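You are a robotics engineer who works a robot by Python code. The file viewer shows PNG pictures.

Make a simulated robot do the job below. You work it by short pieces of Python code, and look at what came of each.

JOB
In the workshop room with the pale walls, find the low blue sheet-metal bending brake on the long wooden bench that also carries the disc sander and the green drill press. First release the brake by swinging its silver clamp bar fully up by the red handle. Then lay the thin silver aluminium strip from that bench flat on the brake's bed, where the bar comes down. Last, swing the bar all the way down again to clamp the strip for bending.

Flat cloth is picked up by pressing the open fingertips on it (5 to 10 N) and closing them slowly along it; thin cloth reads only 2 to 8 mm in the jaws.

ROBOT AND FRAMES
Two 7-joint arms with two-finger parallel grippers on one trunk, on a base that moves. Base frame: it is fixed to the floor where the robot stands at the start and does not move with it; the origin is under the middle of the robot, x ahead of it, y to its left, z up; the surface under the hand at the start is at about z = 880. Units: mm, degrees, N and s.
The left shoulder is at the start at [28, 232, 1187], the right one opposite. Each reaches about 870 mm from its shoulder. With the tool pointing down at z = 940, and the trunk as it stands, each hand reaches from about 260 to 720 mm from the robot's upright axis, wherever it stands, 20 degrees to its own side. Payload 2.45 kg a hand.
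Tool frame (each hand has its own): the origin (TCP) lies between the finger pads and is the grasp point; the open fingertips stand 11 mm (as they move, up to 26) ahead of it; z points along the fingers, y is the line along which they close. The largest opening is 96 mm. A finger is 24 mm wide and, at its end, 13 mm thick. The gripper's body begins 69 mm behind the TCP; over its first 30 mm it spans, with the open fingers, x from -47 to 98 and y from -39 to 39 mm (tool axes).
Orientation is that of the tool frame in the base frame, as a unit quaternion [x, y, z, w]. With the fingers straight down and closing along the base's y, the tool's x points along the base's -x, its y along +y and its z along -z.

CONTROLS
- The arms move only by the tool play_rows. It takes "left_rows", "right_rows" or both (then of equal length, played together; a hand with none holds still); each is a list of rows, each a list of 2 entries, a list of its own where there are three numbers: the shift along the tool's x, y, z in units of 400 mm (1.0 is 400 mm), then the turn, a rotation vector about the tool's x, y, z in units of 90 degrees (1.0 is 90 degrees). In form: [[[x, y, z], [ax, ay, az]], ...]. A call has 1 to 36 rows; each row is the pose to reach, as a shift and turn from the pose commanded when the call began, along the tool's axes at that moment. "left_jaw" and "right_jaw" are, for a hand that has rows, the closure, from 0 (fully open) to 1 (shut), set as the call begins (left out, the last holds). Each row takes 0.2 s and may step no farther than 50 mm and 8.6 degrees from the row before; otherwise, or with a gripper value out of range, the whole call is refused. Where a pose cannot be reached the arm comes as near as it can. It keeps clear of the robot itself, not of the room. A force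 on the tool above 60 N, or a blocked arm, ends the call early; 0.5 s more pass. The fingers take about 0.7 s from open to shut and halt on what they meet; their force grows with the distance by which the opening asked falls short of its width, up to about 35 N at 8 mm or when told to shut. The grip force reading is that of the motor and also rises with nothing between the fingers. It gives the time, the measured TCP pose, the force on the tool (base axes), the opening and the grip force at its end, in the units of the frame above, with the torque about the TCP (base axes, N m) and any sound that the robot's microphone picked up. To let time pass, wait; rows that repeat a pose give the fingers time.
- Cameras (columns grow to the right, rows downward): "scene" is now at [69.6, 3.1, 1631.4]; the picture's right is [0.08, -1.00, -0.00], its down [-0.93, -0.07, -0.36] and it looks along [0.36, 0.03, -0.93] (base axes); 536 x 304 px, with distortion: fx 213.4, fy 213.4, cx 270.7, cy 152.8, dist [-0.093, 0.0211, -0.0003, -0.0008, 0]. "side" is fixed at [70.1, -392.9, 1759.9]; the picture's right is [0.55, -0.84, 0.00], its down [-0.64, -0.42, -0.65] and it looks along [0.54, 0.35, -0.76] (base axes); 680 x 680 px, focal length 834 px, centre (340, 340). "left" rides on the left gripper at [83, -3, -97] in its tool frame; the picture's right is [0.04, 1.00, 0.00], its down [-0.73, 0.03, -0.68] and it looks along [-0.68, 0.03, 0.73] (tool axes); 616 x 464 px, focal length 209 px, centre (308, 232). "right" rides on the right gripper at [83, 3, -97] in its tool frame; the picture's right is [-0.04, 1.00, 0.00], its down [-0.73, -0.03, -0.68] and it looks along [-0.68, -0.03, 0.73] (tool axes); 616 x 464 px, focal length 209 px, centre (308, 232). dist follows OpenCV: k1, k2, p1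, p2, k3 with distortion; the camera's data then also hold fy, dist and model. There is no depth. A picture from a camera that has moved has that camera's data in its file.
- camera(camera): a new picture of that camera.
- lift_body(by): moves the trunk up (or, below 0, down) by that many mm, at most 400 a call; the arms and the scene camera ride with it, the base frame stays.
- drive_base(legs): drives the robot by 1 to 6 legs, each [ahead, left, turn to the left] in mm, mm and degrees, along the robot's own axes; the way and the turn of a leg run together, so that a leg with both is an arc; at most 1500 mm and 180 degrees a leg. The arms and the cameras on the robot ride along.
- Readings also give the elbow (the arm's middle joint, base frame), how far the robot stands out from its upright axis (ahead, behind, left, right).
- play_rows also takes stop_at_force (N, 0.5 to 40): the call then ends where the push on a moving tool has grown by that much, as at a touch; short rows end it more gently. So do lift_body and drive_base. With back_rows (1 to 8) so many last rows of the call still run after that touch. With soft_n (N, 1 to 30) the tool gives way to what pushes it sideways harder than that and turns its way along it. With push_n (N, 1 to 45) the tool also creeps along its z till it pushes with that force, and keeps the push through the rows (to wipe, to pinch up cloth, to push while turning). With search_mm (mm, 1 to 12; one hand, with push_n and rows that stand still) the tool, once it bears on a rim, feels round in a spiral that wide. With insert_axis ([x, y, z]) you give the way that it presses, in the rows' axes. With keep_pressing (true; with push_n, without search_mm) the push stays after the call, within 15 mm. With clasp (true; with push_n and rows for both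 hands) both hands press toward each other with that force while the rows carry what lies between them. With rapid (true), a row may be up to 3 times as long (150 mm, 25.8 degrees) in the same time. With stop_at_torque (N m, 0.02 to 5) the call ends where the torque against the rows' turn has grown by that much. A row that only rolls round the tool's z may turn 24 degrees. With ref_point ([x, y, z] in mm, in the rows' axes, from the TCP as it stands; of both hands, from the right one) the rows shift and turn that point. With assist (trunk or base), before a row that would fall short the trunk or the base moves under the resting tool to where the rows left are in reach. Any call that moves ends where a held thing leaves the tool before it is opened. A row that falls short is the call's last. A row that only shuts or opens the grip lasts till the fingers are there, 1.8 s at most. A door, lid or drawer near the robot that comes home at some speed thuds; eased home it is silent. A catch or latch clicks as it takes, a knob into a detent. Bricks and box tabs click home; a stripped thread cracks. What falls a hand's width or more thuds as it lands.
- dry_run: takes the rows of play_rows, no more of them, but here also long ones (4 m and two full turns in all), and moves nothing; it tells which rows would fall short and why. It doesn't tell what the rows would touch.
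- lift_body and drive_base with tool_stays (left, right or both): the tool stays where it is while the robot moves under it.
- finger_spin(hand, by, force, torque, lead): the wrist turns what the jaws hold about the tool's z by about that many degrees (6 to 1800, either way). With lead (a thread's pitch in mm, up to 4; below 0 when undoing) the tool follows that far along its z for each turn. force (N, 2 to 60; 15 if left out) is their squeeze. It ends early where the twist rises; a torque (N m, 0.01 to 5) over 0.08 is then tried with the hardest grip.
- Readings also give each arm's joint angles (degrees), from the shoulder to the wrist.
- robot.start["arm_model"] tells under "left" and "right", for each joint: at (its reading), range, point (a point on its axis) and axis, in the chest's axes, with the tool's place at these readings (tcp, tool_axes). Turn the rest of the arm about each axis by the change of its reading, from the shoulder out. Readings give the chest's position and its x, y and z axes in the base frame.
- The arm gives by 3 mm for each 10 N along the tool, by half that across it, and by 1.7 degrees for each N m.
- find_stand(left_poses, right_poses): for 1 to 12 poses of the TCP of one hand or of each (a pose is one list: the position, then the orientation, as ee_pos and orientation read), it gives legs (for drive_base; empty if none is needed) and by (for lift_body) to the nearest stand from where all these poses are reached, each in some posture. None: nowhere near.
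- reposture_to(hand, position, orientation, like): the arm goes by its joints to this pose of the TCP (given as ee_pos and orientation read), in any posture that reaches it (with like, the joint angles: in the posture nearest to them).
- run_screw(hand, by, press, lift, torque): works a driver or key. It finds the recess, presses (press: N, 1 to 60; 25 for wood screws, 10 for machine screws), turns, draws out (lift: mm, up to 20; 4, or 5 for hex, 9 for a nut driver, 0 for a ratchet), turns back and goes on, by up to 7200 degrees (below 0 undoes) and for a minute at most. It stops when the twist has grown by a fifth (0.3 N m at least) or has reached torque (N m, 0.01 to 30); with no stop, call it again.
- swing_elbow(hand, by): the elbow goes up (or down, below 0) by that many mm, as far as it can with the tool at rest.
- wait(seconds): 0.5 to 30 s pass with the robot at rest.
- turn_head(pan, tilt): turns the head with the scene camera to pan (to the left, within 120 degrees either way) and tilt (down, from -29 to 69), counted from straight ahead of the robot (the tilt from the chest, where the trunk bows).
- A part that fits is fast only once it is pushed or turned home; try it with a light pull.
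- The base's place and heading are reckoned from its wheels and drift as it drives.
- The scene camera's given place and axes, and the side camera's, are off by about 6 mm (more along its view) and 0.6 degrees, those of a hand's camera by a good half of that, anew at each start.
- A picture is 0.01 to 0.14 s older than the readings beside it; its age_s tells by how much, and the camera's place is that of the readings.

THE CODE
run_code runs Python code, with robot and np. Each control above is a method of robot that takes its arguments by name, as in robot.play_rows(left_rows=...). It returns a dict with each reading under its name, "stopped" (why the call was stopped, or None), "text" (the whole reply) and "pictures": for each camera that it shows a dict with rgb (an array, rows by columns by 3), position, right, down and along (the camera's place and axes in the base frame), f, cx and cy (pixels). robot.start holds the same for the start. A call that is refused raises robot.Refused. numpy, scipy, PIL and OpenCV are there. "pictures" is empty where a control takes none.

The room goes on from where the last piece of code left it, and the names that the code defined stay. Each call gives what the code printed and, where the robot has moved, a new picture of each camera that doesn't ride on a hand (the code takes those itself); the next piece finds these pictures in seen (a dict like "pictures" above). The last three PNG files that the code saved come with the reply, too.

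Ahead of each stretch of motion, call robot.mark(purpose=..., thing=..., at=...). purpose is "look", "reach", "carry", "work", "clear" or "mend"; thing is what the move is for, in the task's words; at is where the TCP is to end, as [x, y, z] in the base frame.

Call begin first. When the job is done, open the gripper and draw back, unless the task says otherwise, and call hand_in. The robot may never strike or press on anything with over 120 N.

Request:
begin()

```text
The code runs in /workdir/runs/start0.
t: 0.0
left_ee_pos: [501.2, 147.7, 1303.5]
left_orientation: [-0.001, 1.0, 0.001, -0.001]
left_wrist_force: [0.5, 0.9, 0.6]
left_wrist_torque: [0.04, 0.02, -0.03]
left_gripper_width: 96.1
left_finger_force: 0.0
left_joint angles: [125.7, 25.0, -87.3, 70.0, -65.5, 115.2, -128.8]
left_elbow: [294.3, 349.4, 1364.3]
right_ee_pos: [524.9, -342.5, 1283.5]
right_orientation: [0.0, 1.0, 0.001, -0.001]
right_wrist_force: [1.0, 0.5, -0.2]
right_wrist_torque: [-0.01, -0.03, 0.03]
right_gripper_width: 96.2
right_finger_force: 0.0
right_joint angles: [129.1, 41.4, -99.2, 65.0, -70.9, 115.3, -154.4]
right_elbow: [253.1, -437.4, 1348.2]
trunk travel left (down, up): [-354.0, 212.0]
robot x, y, heading: [3.1, -0.4, 0.1]
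stands out: [577.0, 277.0, 419.0, 507.0]
chest position: [12.0, -1.5, 1186.1]
chest axes: [[0.9991, 0.0, -0.0428], [0.0, 1.0, 0.001], [0.0428, -0.001, 0.9991]]
head pan, tilt: [4.6, 68.5]
at 0 s; pictures: scene, side
```

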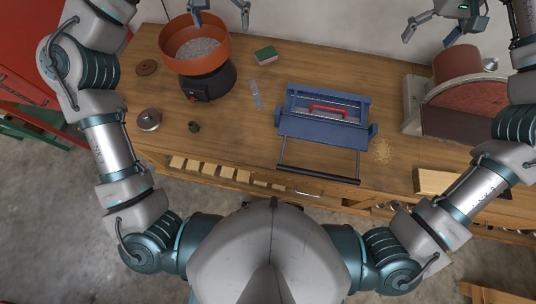

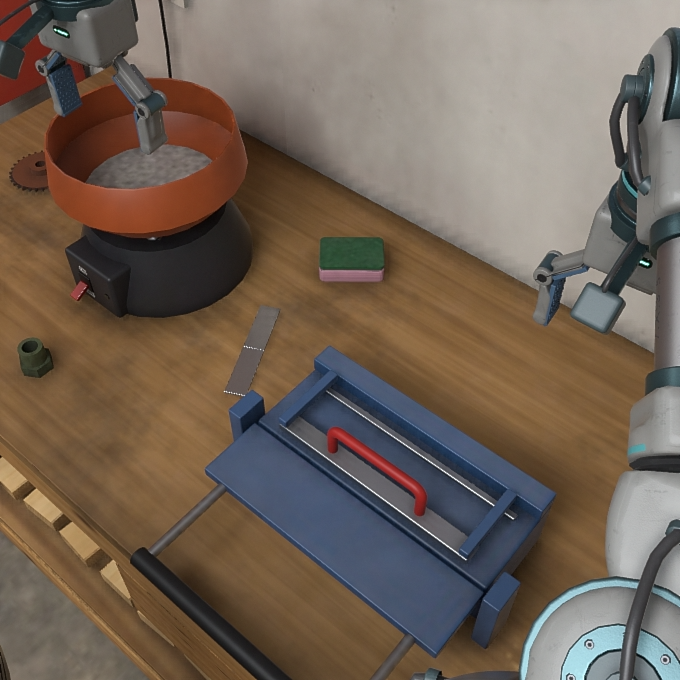

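```python
import numpy as np, cv2
from PIL import Image
print(robot.start.keys())
pics={}
for c in ['scene','side','left','right']:
    r=robot.camera(camera=c)
    pics[c]=r['pictures'][c]
    print(c,{k:v for k,v in pics[c].items() if k!='rgb'})
def save(im,name,s=1,crop=None):
    a=im
    if crop: a=a[crop[1]:crop[3],crop[0]:crop[2]]
    Image.fromarray(a).resize((int(a.shape[1]*s),int(a.shape[0]*s)),Image.BICUBIC).save(name)
save(pics['side']['rgb'],'a.png',3,(190,290,570,680))
save(pics['left']['rgb'],'b.png',2)
save(pics['right']['rgb'],'c.png',2)
print(robot.start['arm_model'])
```

```text
dict_keys(['stopped', 'text', 't', 'left_ee_pos', 'left_orientation', 'left_wrist_force', 'left_wrist_torque', 'left_gripper_width', 'left_finger_force', 'left_joint angles', 'left_elbow', 'right_ee_pos', 'right_orientation', 'right_wrist_force', 'right_wrist_torque', 'right_gripper_width', 'right_finger_force', 'right_joint angles', 'right_elbow', 'trunk travel left (down, up)', 'robot x, y, heading', 'stands out', 'chest position', 'chest axes', 'head pan, tilt', 'pictures', 'arm_model'])
scene {'position': array([  69.6,    3.1, 1631.4]), 'right': array([ 0.081 , -0.9967, -0.0014]), 'down': array([-0.9292, -0.075 , -0.3618]), 'along': array([ 0.3606,  0.0306, -0.9322]), 'f': 213.4, 'cx': 270.7, 'cy': 152.8, 'fy': 213.4, 'dist': array([-0.093 ,  0.0211, -0.0003, -0.0008,  0.    ]), 'model': 'radial', 'age_s': 0.021}
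side {'position': array([  70.1, -392.9, 1759.9]), 'right': array([ 0.5465, -0.8375,  0.    ]), 'down': array([-0.6366, -0.4154, -0.6497]), 'along': array([ 0.5441,  0.355 , -0.7602]), 'f': 834.1, 'cx': 340.0, 'cy': 340.0, 'age_s': 0.064}
left {'position': array([ 418.9,  144.3, 1399.6]), 'right': array([-0.0387,  0.9993,  0.0017]), 'down': array([0.7347, 0.0273, 0.6778]), 'along': array([ 0.6772,  0.0274, -0.7353]), 'f': 209.3, 'cx': 308.0, 'cy': 232.0, 'age_s': 0.034}
right {'position': array([ 442.7, -339.5, 1380.5]), 'right': array([ 4.040e-02,  9.992e-01, -3.000e-04]), 'down': array([ 0.7338, -0.0295,  0.6787]), 'along': array([ 0.6781, -0.0276, -0.7344]), 'f': 209.3, 'cx': 308.0, 'cy': 232.0, 'age_s': 0.03}
{'left': {'at': [125.71, 25.04, -87.3, 69.98, -65.54, 115.19, -128.76], 'range': [[-66.0, 170.0], [-23.0, 147.0], [-147.0, 147.0], [2.0, 144.0], [-164.0, 164.0], [-115.0, 115.0], [-172.0, 172.0]], 'point': [[14.8, 162.6, 1.0], [14.8, 233.6, 0.9], [90.3, 277.2, 55.6], [276.1, 351.5, 192.1], [349.1, 301.6, 250.1], [466.9, 149.7, 347.5], [469.4, 149.6, 292.5]], 'axis': [[0.0, -1.0, 0.001], [-0.5873, 0.0008, 0.8094], [-0.7334, -0.4237, -0.5317], [0.6028, -0.0435, -0.7967], [-0.5465, 0.705, -0.452], [0.7788, 0.6263, 0.0352], [-0.046, 0.0011, 0.9989]], 'slides': [False, False, False, False, False, False, False], 'tcp': [476.4, 149.5, 141.1], 'tool_axes': [[-0.9989, -0.0004, -0.046], [-0.0004, 1.0, -0.0012], [0.046, -0.0011, -0.9989]]}, 'right': {'at': [129.12, 41.42, -99.23, 64.95, -70.94, 115.29, -154.41], 'range': [[-66.0, 170.0], [-23.0, 147.0], [-147.0, 147.0], [2.0, 144.0], [-164.0, 164.0], [-115.0, 115.0], [-172.0, 172.0]], 'point': [[14.8, -160.2, 1.3], [14.8, -231.2, 1.4], [74.5, -299.2, 50.4], [232.2, -435.5, 173.7], [320.9, -423.6, 230.1], [492.2, -339.4, 330.0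], [494.7, -339.5, 275.1]], 'axis': [[0.0, -1.0, 0.001], [0.6344, -0.0008, -0.773], [0.5797, -0.6611, 0.4764], [-0.5441, 0.1211, 0.8302], [0.7949, 0.391, 0.464], [-0.4314, 0.9019, -0.0209], [0.0462, -0.0011, -0.9989]], 'slides': [False, False, False, False, False, False, False], 'tcp': [501.7, -339.7, 123.7], 'tool_axes': [[-0.9989, 0.0001, -0.0462], [0.0001, 1.0, -0.0011], [0.0462, -0.0011, -0.9989]]}}
at 0 s; pictures: a.png, b.png, c.png
```

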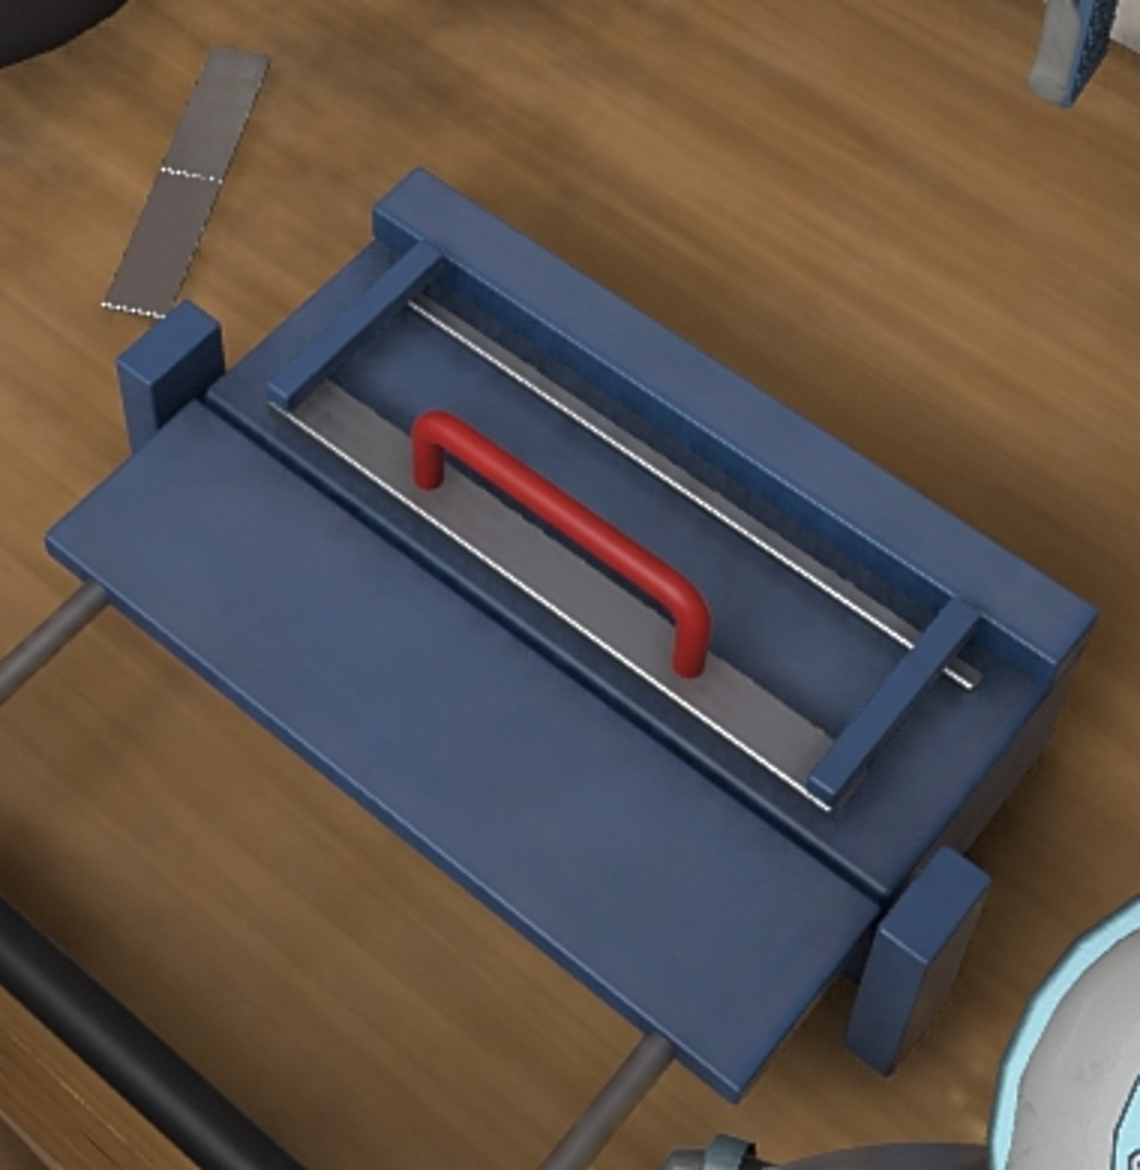

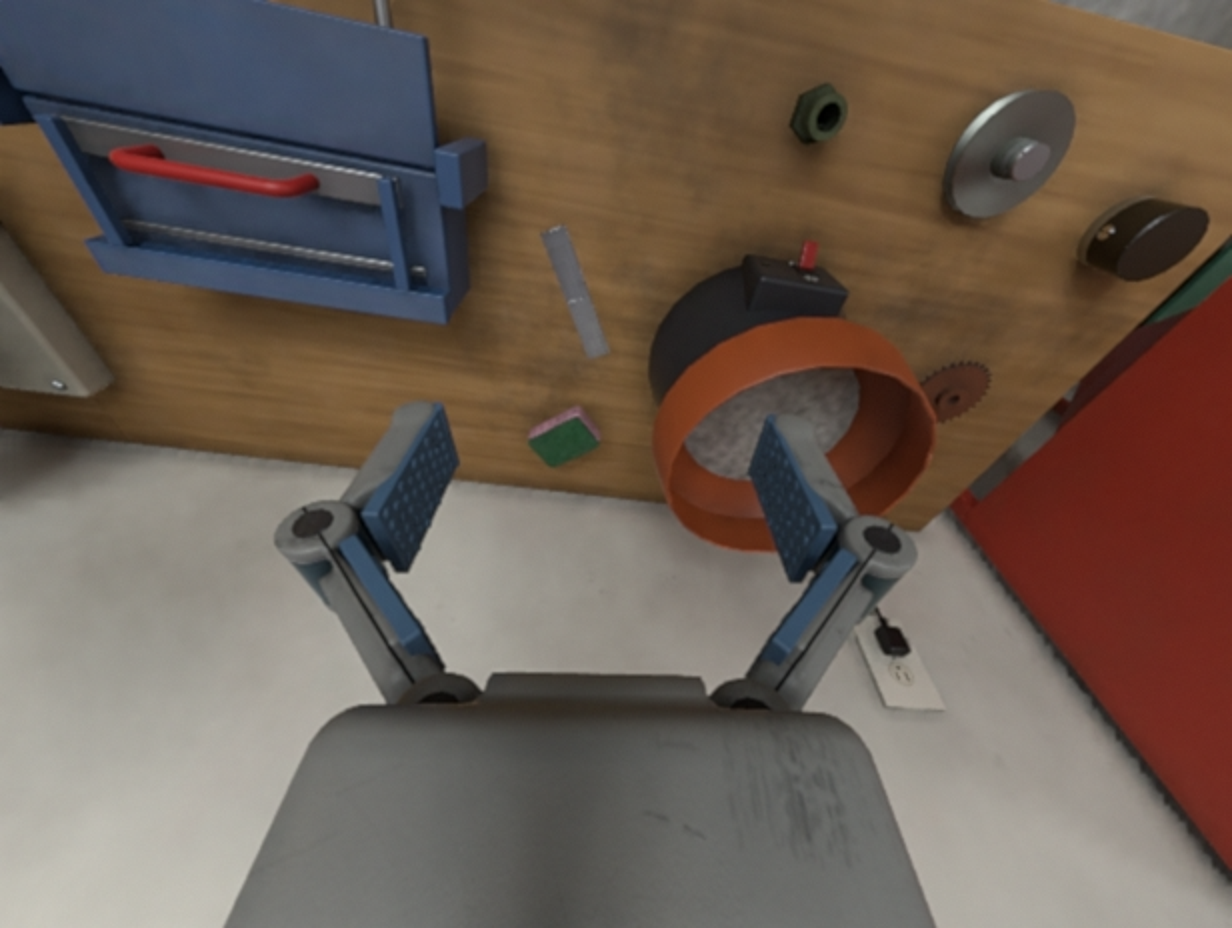

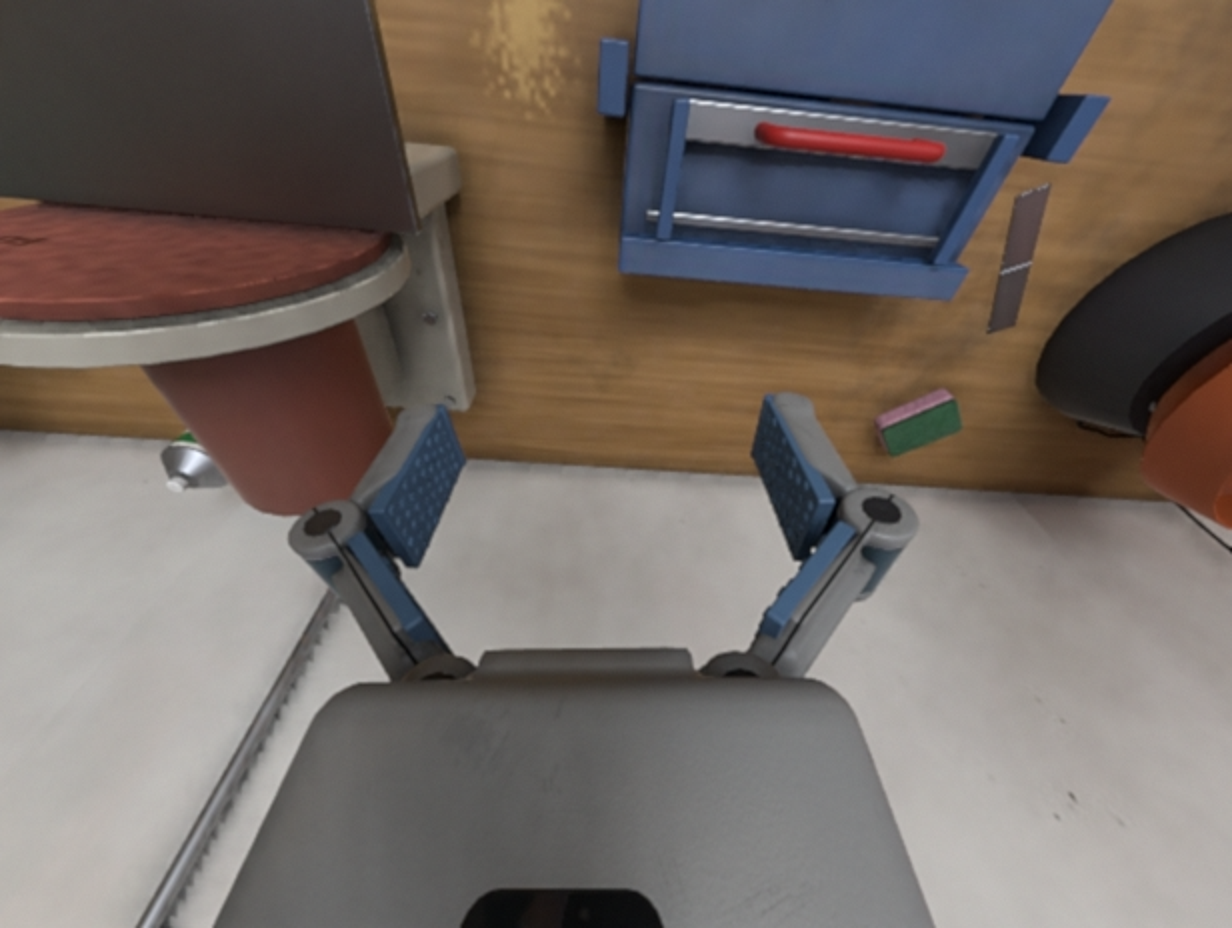

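```python
from scipy.spatial.transform import Rotation as R
def ray(p,u,v):
    x=(u-p['cx'])/p['f']; y=(v-p['cy'])/p.get('fy',p['f'])
    if 'dist' in p:
        K=np.array([[p['f'],0,p['cx']],[0,p['fy'],p['cy']],[0,0,1]])
        x,y=cv2.undistortPoints(np.array([[[u,v]]],float),K,np.array(p['dist']))[0,0]
    d=np.array(p['right'])*x+np.array(p['down'])*y+np.array(p['along'])
    return np.array(p['position'],float),d/np.linalg.norm(d)
def proj(p,P):
    d=np.array(P,float)-p['position']
    x=d@p['right']/(d@p['along']); y=d@p['down']/(d@p['along'])
    if 'dist' in p:
        k1,k2,p1,p2,k3=p['dist']; r2=x*x+y*y; s=1+k1*r2+k2*r2*r2+k3*r2**3
        x,y=x*s+2*p1*x*y+p2*(r2+2*x*x), y*s+p1*(r2+2*y*y)+2*p2*x*y
    return np.array([p['cx']+p['f']*x,p['cy']+p.get('fy',p['f'])*y])
def onz(p,u,v,z):
    o,d=ray(p,u,v); return o+d*(z-o[2])/d[2]
def tri(obs):
    A=np.zeros((3,3));b=np.zeros(3);rs=[]
    for p,u,v in obs:
        o,d=ray(p,u,v);M=np.eye(3)-np.outer(d,d);A+=M;b+=M@o;rs.append((o,M))
    X=np.linalg.solve(A,b)
    return X.round(1),[round(float(np.linalg.norm(M@(X-o))),1) for o,M in rs]
def grid(im,name,s,crop,step=10):
    a=im[crop[1]:crop[3],crop[0]:crop[2]]
    a=np.array(Image.fromarray(a).resize((int(a.shape[1]*s),int(a.shape[0]*s)),Image.BICUBIC))
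    for u in range((crop[0]//step+1)*step,crop[2],step):
        x=int((u-crop[0]+.5)*s); cv2.line(a,(x,0),(x,8),(255,255,0),1); cv2.putText(a,str(u),(x-12,22),0,0.4,(255,255,0),1)
    for v in range((crop[1]//step+1)*step,crop[3],step):
        y=int((v-crop[1]+.5)*s); cv2.line(a,(0,y),(8,y),(255,255,0),1); cv2.putText(a,str(v),(10,y+4),0,0.4,(255,255,0),1)
    Image.fromarray(a).save(name)
grid(pics['scene']['rgb'],'a.png',8,(240,70,390,195))
grid(pics['left']['rgb'],'b.png',4,(0,0,320,240),20)
grid(pics['right']['rgb'],'c.png',4,(280,0,580,200),20)
```

```text
at 0 s; pictures: a.png, b.png, c.png
```

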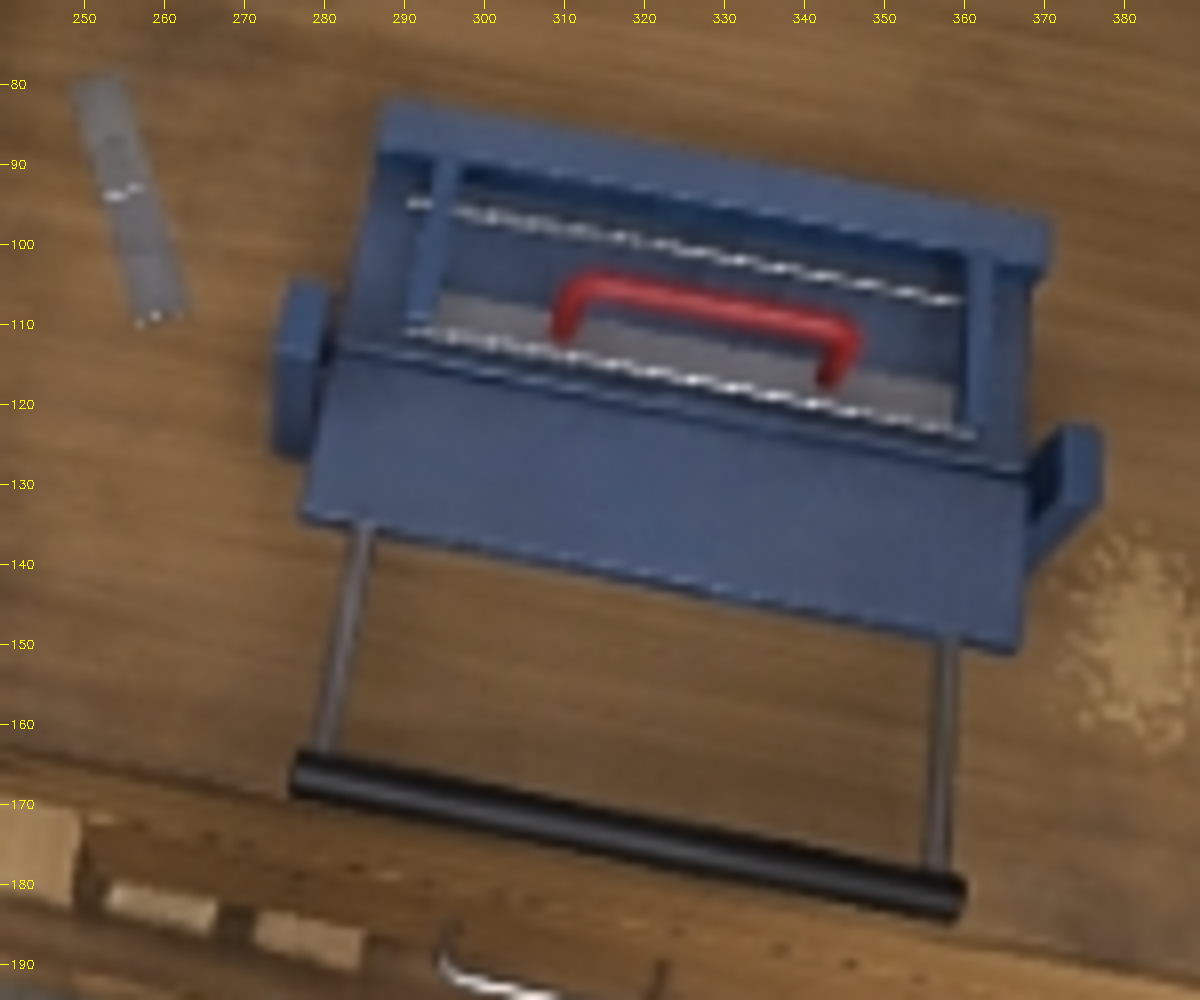

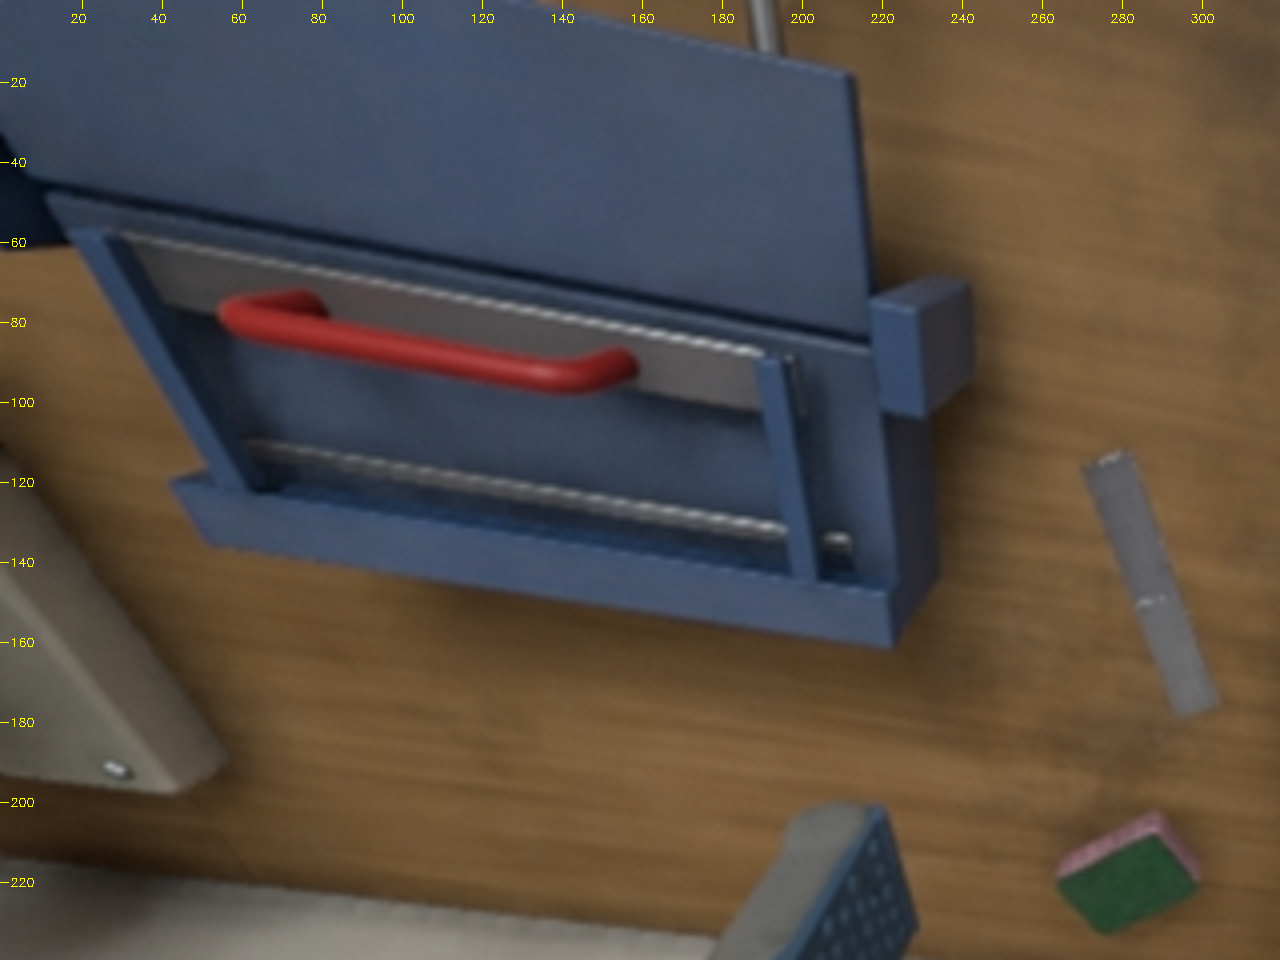

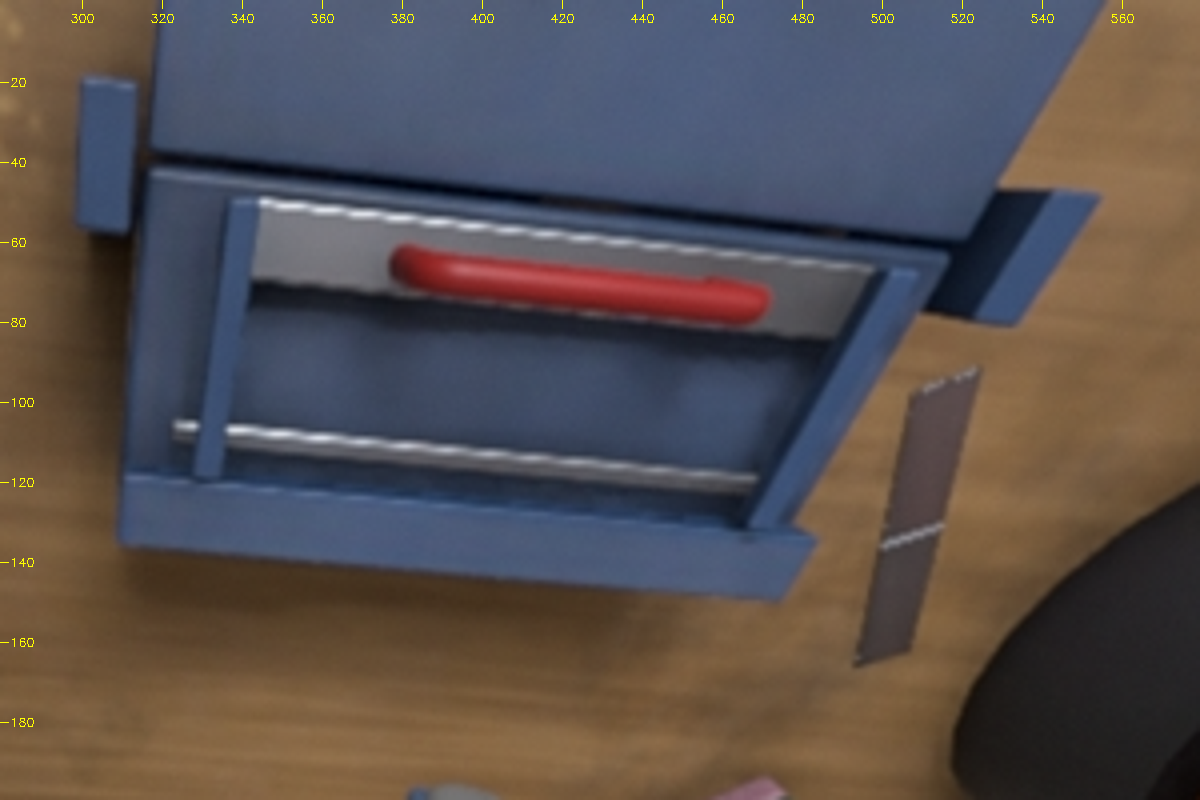

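```python
P0=dict(pics)
def S(x,y): return (P0['side'],190+x/3,290+y/3)
def C(x,y): return (P0['scene'],240+x/8,70+y/8)
def L(x,y): return (P0['left'],x/4,y/4)
def Rr(x,y): return (P0['right'],280+x/4,y/4)
pts={
'blk far L':[S(419,168),C(388,100),L(892,648),Rr(780,600)],
'blk far R':[S(1098,610),C(1052,220),L(212,545),Rr(118,545)],
'blk near L':[S(374,208),C(380,150),L(890,592),Rr(817,538)],
'blk near R':[S(1056,664),C(1048,268),L(172,483),Rr(124,474)],
'bed FL':[S(208,394),C(340,340),L(872,350),Rr(948,255)],
'bed FR':[S(884,893),C(1028,468),L(47,194),Rr(152,170)],
'apr FL':[S(46,540),C(302,515),L(852,74)],
'apr FR':[S(738,1090),C(1020,650)],
'arm L front':[S(276,393),C(420,318),L(772,356),Rr(903,271)],
'arm R front':[S(820,787),C(977,422),L(88,231),Rr(243,201)],
'arm L back':[S(432,247),C(447,158),L(803,580),Rr(765,528)],
'arm R back':[S(968,605),C(982,255),L(232,490),Rr(207,480)],
'h foot L':[S(428,482),C(563,335),L(622,367)],
'h foot R':[S(689,670),C(828,382),L(310,305)],
'h top L':[S(436,424),C(582,285),L(562,378),Rr(752,303)],
'h top R':[S(692,604),C(846,332),L(238,315),Rr(410,266)],
'strip near L':[S(102,305),C(135,325),L(1130,450),Rr(982,368)],
'strip near R':[C(190,312),L(1082,468),Rr(912,394)],
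'strip far L':[S(212,46),C(72,82),L(1219,706),Rr(911,650)],
'strip far R':[S(270,57),C(124,73),L(1176,719),Rr(855,666)],
'strip mid':[S(191,175),C(123,191),L(1153,601),Rr(912,537)],
'rod R':[S(975,683),Rr(175,430)],
}
W={}
for k,o in pts.items():
    W[k],e=tri(o); print(k,W[k],e)
```

```text
blk far L [614.  -23.  978.1] [0.6, 3.1, 2.3, 2.0]
blk far R [ 575.7 -339.1  977.2] [1.2, 2.9, 1.1, 3.1]
blk near L [586.3 -19.1 976.3] [1.8, 1.6, 1.1, 1.8]
blk near R [ 547.4 -335.1  977.5] [0.8, 4.0, 1.5, 4.0]
bed FL [487.4  -8.5 959. ] [0.2, 4.5, 1.3, 3.7]
bed FR [ 448.7 -321.5  959.8] [1.4, 3.6, 0.8, 3.6]
apr FL [402.1   4.5 956.8] [0.9, 1.7, 1.0]
apr FR [ 365.2 -310.6  953.2] [0.4, 0.4]
arm L front [488.  -42.  983.6] [1.0, 3.0, 1.4, 2.8]
arm R front [ 457.6 -289.4  983.8] [1.7, 2.9, 1.1, 3.9]
arm L back [576.8 -53.  986.9] [0.8, 4.7, 3.4, 1.5]
arm R back [ 547.2 -300.2  985.5] [0.9, 3.7, 2.1, 2.7]
h foot L [ 492.5 -107.6  976.6] [1.4, 3.3, 3.5]
h foot R [ 477.5 -226.3  976. ] [1.6, 2.7, 1.8]
h top L [ 492.5 -111.1 1012.9] [1.0, 4.8, 2.6, 3.8]
h top R [ 479.2 -227.3 1009. ] [4.6, 6.9, 2.2, 9.8]
strip near L [540.   95.9 880.9] [0.8, 3.3, 2.4, 1.9]
strip near R [550.3  68.5 879.4] [3.6, 2.4, 1.7]
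strip far L [690.7 148.1 882.5] [0.2, 2.5, 1.6, 2.5]
strip far R [700.2 119.9 882.4] [0.6, 2.6, 3.0, 2.8]
strip mid [621.3 108.5 882.3] [0.6, 5.8, 4.4, 1.9]
rod R [ 531.1 -314.4  968.3] [1.5, 1.5]
at 0 s; pictures: none, as the robot has not moved
```

```python
from scipy.spatial.transform import Slerp
yaw=np.radians(-7.0)
A=np.array([np.cos(yaw),np.sin(yaw),0]); Lx=np.array([-np.sin(yaw),np.cos(yaw),0]); Z=np.array([0,0,1.])
O=np.array([468.05,-165,0])
def B(a,l,z): return O+a*A+l*Lx+z*Z
def toB(P): d=np.array(P)-O; return np.array([d@A,d@Lx,d[2]]).round(1)
for k in W: print(k,toB(W[k]))
def Rphi(phi):
    p=np.radians(phi); z=-(np.sin(p)*A+np.cos(p)*Z); x=Lx; return R.from_matrix(np.c_[x,np.cross(z,x),z])
cmd={h:(np.array(robot.start[h+'_ee_pos']),R.from_quat(robot.start[h+'_orientation'])) for h in ['left','right']}
def rows(h,poses):
    p0,r0=cmd[h]
    return [[(r0.inv().apply(p-p0)/400).tolist(),((r0.inv()*r).as_rotvec(degrees=True)/90).tolist()] for p,r in poses]
H=np.array([93.,980.]); hd=np.array([17.8,1011.])
def hpos(th,H=H,hd=hd):
    t=np.radians(th); d=hd-H
    return H+np.array([d[0]*np.cos(t)+d[1]*np.sin(t),-d[0]*np.sin(t)+d[1]*np.cos(t)])
def hpose(th,phi,back=12):
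    q=hpos(th); r=Rphi(phi); return B(q[0],0,q[1])-back*r.apply([0,0,1]),r
for pe in [10,25,40,60]:
    ps=[hpose(0,-30,100),hpose(0,-30)]+[hpose(t,-30+(pe+30)*t/100) for t in (25,50,75,100)]
    print(pe,robot.dry_run(right_rows=rows('right',ps))['text'])
print('wall',onz(P0['side'],400,220,880),onz(P0['side'],520,283,880))
```

```text
blk far L [127.6 158.7 978.1]
blk far R [ 128.1 -159.7  977.2]
blk near L [ 99.6 159.2 976.3]
blk near R [  99.5 -159.2  977.5]
bed FL [1.000e-01 1.577e+02 9.590e+02]
bed FR [-1.000e-01 -1.577e+02  9.598e+02]
apr FL [-86.1 160.2 956.8]
apr FR [ -84.3 -157.   953.2]
arm L front [  4.8 124.5 983.6]
arm R front [   4.8 -124.7  983.8]
arm L back [ 94.3 124.4 986.9]
arm R back [  95.  -124.5  985.5]
h foot L [ 17.3  60.  976.6]
h foot R [ 16.9 -59.7 976. ]
h top L [  17.7   56.5 1012.9]
h top R [  18.7  -60.5 1009. ]
strip near L [ 39.6 267.7 880.9]
strip near R [ 53.2 241.8 879.4]
strip far L [182.8 337.9 882.5]
strip far R [195.7 311.1 882.4]
strip mid [118.8 290.1 882.3]
rod R [  80.8 -140.6  968.3]
10 every row is in reach
25 right hand would fall short: row 6 (row 6: joint 6 at its end (1 is at the shoulder); short by 5.0 mm and 2.0 degrees; no clear posture reaches the last pose from here; it does with the base 100.0 mm ahead and 0.0 to the left; it does with the tool turned by [17.0, -23.0, -9.0] degrees about the base axes; with assist the robot looks for a place from which the rows are in reach)
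40 right hand would fall short: row 6 (row 6: joint 6 at its end (1 is at the shoulder); short by 25.0 mm and 13.0 degrees; no clear posture reaches the last pose from here; it does with the base 100.0 mm ahead and 0.0 to the left; with assist the robot looks for a place from which the rows are in reach)
60 right hand would fall short: row 5, 6 (row 5: joint 6 at its end (1 is at the shoulder); short by 9.0 mm and 6.0 degrees; no clear posture reaches the last pose from here; it does with the base 200.0 mm ahead and 0.0 to the left; with assist the robot looks for a place from which the rows are in reach)
wall [960.91252675  74.96675849 880.        ] [ 937.38486589 -143.78783084  880.        ]
at 0 s; pictures: scene, side
```

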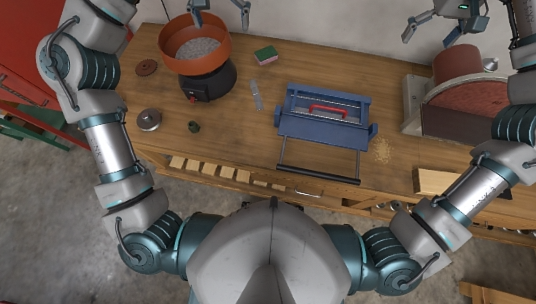

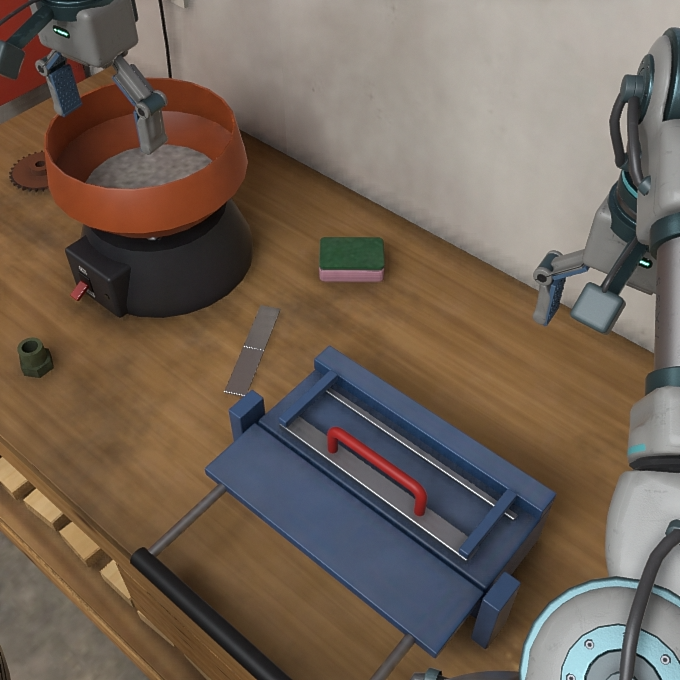

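```python
print('sander table corner',tri([(P0['right'],209,116),(P0['scene'],421,104)]))
print('tumbler rim right side', [onz(P0['side'],u,v,1120).round() for u,v in [(46,150),(140,79),(240,130),(150,207)]])
print([onz(P0['left'],u/2,v/2,1120).round() for u,v in [(668,490),(820,368),(936,430),(760,550)]])
print([onz(P0['scene'],u,v,1120).round() for u,v in [(159,40),(193,60),(230,35)]])
grid(P0['side']['rgb'],'a.png',10,(260,335,370,460))
grid(P0['side']['rgb'],'b.png',10,(440,470,565,600))
grid(P0['scene']['rgb'],'c.png',5,(370,0,536,220))
```

```text
sander table corner (array([ 523.1, -487.7, 1033.9]), [3.2, 3.2])
tumbler rim right side [array([ 589.,  386., 1120.]), array([ 774.,  395., 1120.]), array([ 755.,  208., 1120.]), array([ 578.,  204., 1120.])]
[array([ 709.,  206., 1120.]), array([ 573.,  304., 1120.]), array([ 627.,  424., 1120.]), array([ 802.,  321., 1120.])]
[array([ 652.,  437., 1120.]), array([ 565.,  294., 1120.]), array([ 685.,  193., 1120.])]
at 0 s; pictures: a.png, b.png, c.png
```

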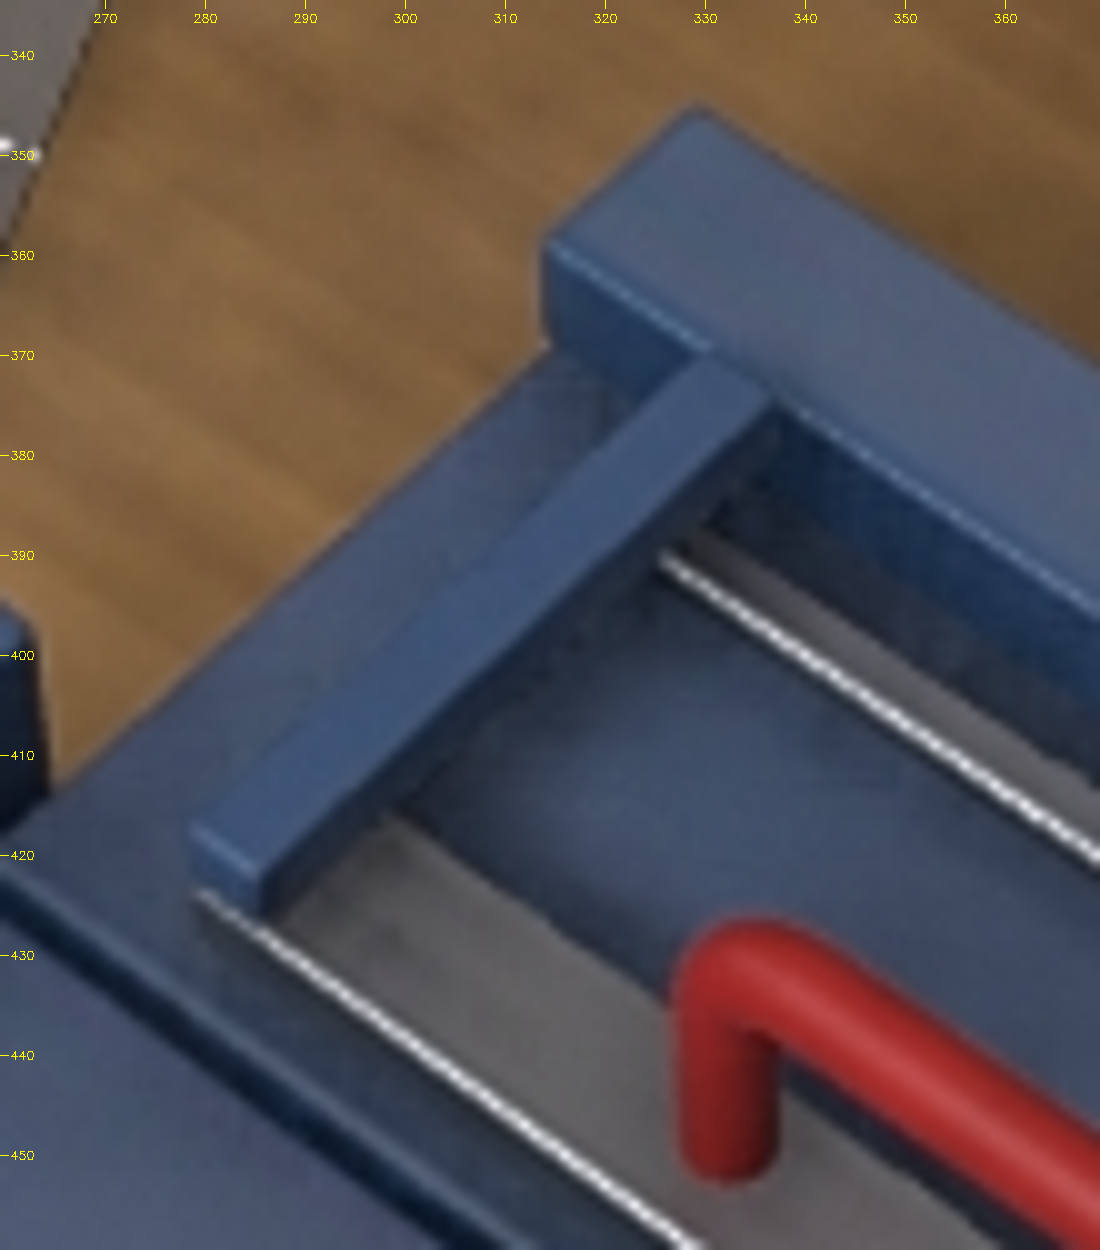

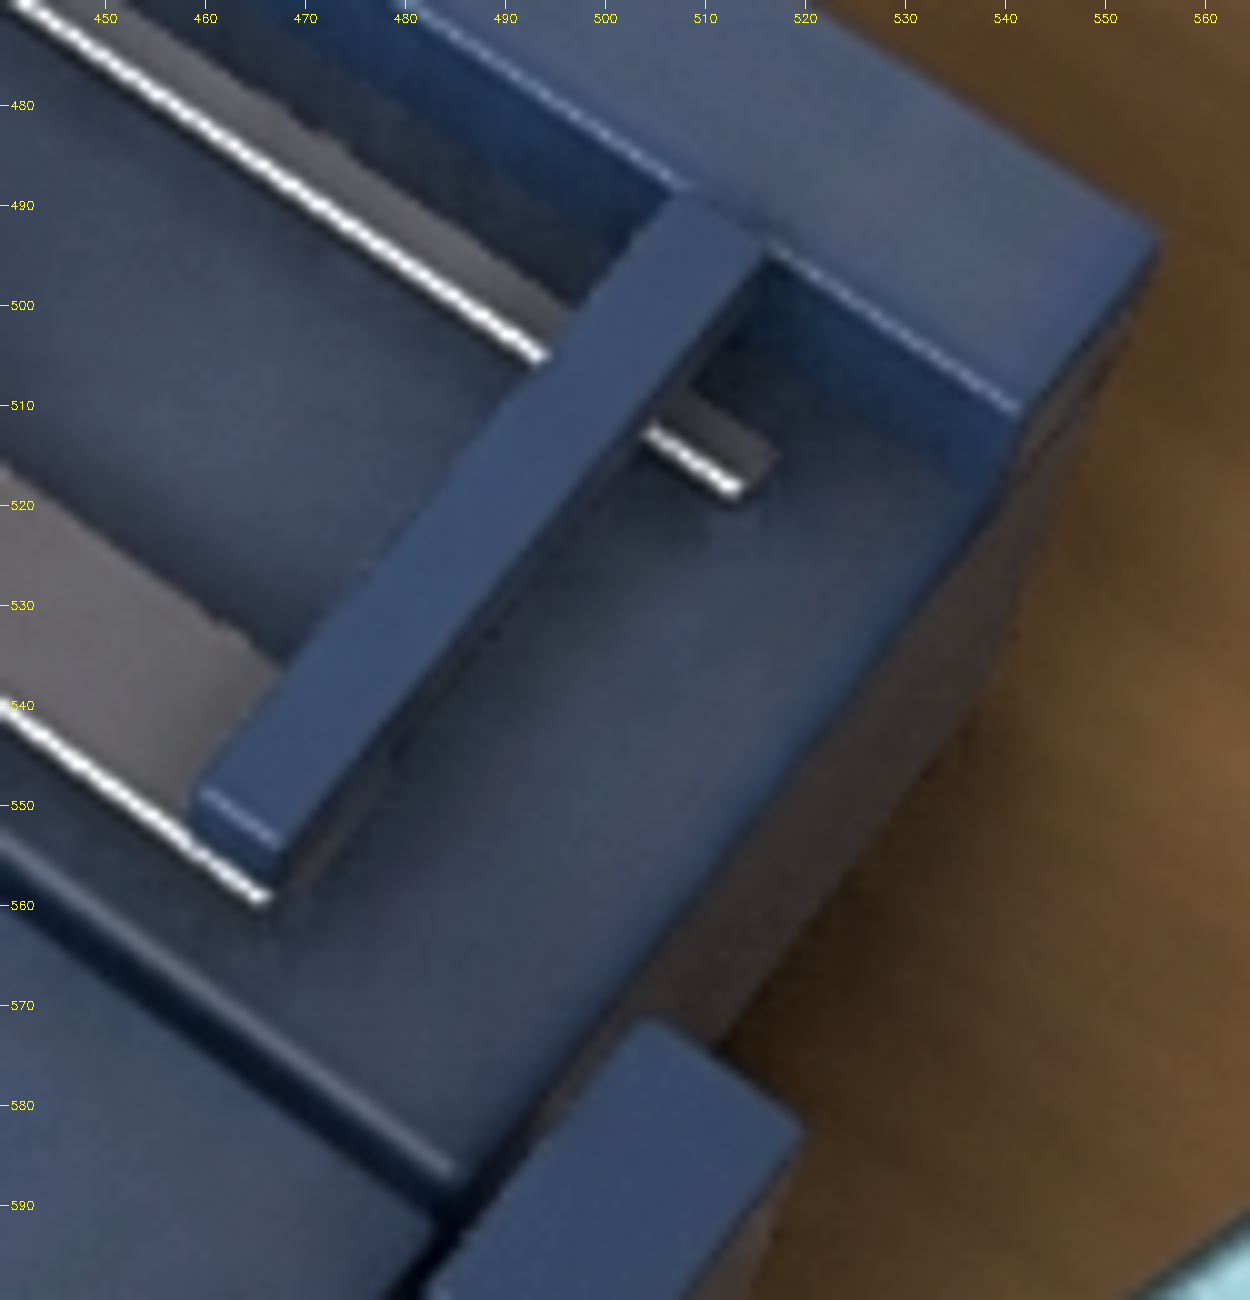

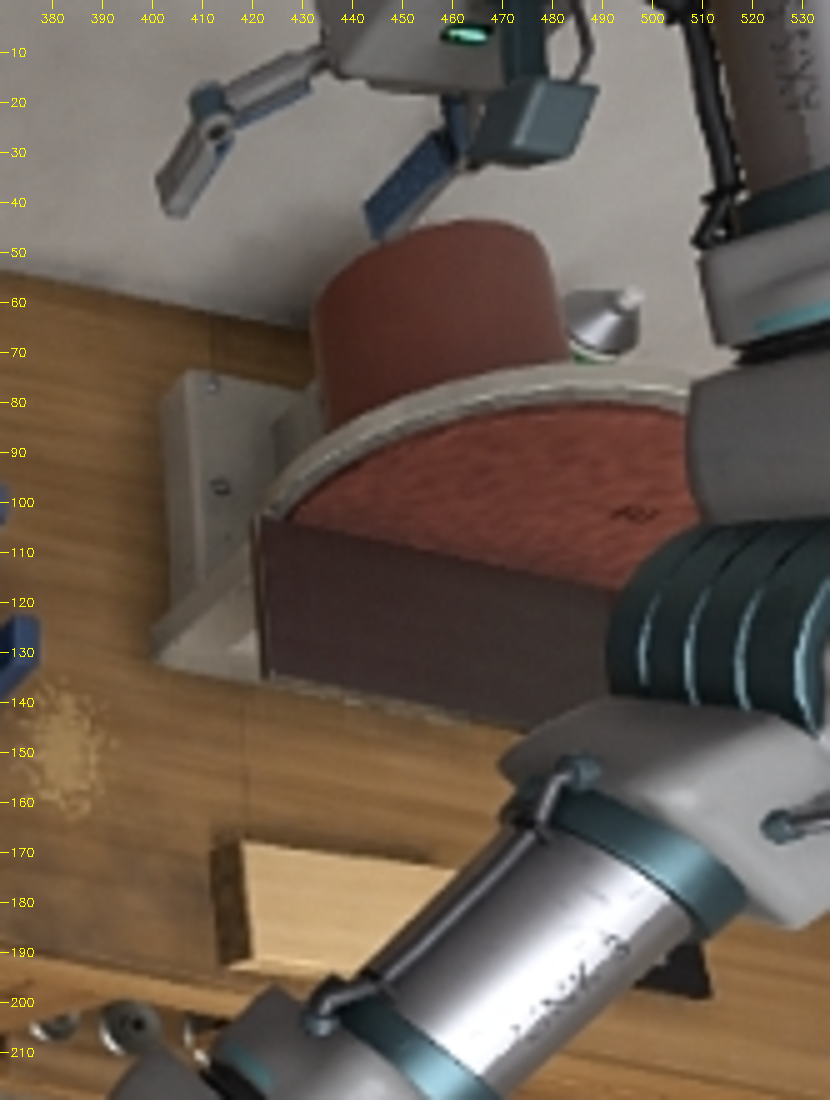

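```python
from scipy.interpolate import CubicSpline, PchipInterpolator
def path(h,way,vmax=40,wmax=7.5,n=None,start=None):
    pts=[start or cmd[h]]+list(way)
    d=[max(np.linalg.norm(b[0]-a[0])/vmax,np.degrees((a[1].inv()*b[1]).magnitude())/wmax,1e-3) for a,b in zip(pts,pts[1:])]
    s=np.r_[0,np.cumsum(d)]
    f=PchipInterpolator(s,np.array([p for p,_ in pts])); sl=Slerp(s,R.concatenate([r for _,r in pts]))
    m=n or max(2,int(np.ceil(s[-1]))+1)
    while True:
        w=np.minimum(np.minimum(np.arange(1,m+1),np.arange(m,0,-1))/2.5,1); u=np.minimum(np.cumsum(w)/w.sum()*s[-1],s[-1])
        out=[(f(t),sl(t)) for t in u]; al=[pts[0]]+out
        if n or all(np.linalg.norm(b[0]-a[0])<=min(49,vmax*1.15) and np.degrees((a[1].inv()*b[1]).magnitude())<=min(8.4,wmax*1.1) for a,b in zip(al,al[1:])): return out
        m+=1
def show(r,hs):
    print('t',r['t'],'stopped',r['stopped'])
    for h in hs: print(h,r[h+'_ee_pos'],toB(r[h+'_ee_pos']),'F',r[h+'_wrist_force'],'T',r[h+'_wrist_torque'],'w',r[h+'_gripper_width'],r[h+'_finger_force'],'q',r[h+'_joint angles'],'elbow',r[h+'_elbow'])
    for k in r:
        if k not in robot.start: print(k,r[k])
def play(h,poses,jaw=None,**kw):
    global last
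    a={h+'_rows':rows(h,poses)}
    if jaw is not None: a[h+'_jaw']=jaw
    r=robot.play_rows(**a,**kw); last=r
    if r['stopped'] or 'soft_n' in kw or 'push_n' in kw: cmd[h]=(np.array(r[h+'_ee_pos']),R.from_quat(r[h+'_orientation']))
    else: cmd[h]=poses[-1]
    show(r,[h]); print('err',(np.array(r[h+'_ee_pos'])-poses[-1][0]).round(1),np.degrees((R.from_quat(r[h+'_orientation']).inv()*poses[-1][1]).magnitude()).round(2))
    return r
def cam(c): return robot.camera(camera=c)['pictures'][c]
pre=hpose(0,-30,70)
ps=path('right',[pre]); print(len(ps))
print(robot.dry_run(right_rows=rows('right',ps))['text'])
robot.mark(purpose='reach',thing='red handle of the clamp bar',at=hpose(0,-30)[0].tolist())
r=play('right',ps,jaw=0.58)
P1={c:cam(c) for c in ['right','left','side','scene']}
grid(P1['right']['rgb'],'a.png',2,(0,0,616,464),50)
```

```text
15
every row is in reach
t 4.0 stopped None
right [450.5, -161.5, 1073.0] [ -17.8    1.3 1073. ] F [0.7, 0.5, -0.1] T [-0.01, -0.02, 0.03] w 40.4 0.0 q [124.1, 43.7, -111.8, 130.5, -102.6, 77.3, 4.4] elbow [262.1, -447.1, 1315.4]
right joints allow a turn about the tool's z of [170.0, -180.0]
err [-0.5  1.4  1.4] 0.21
at 4 s; pictures: scene, side, a.png
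```

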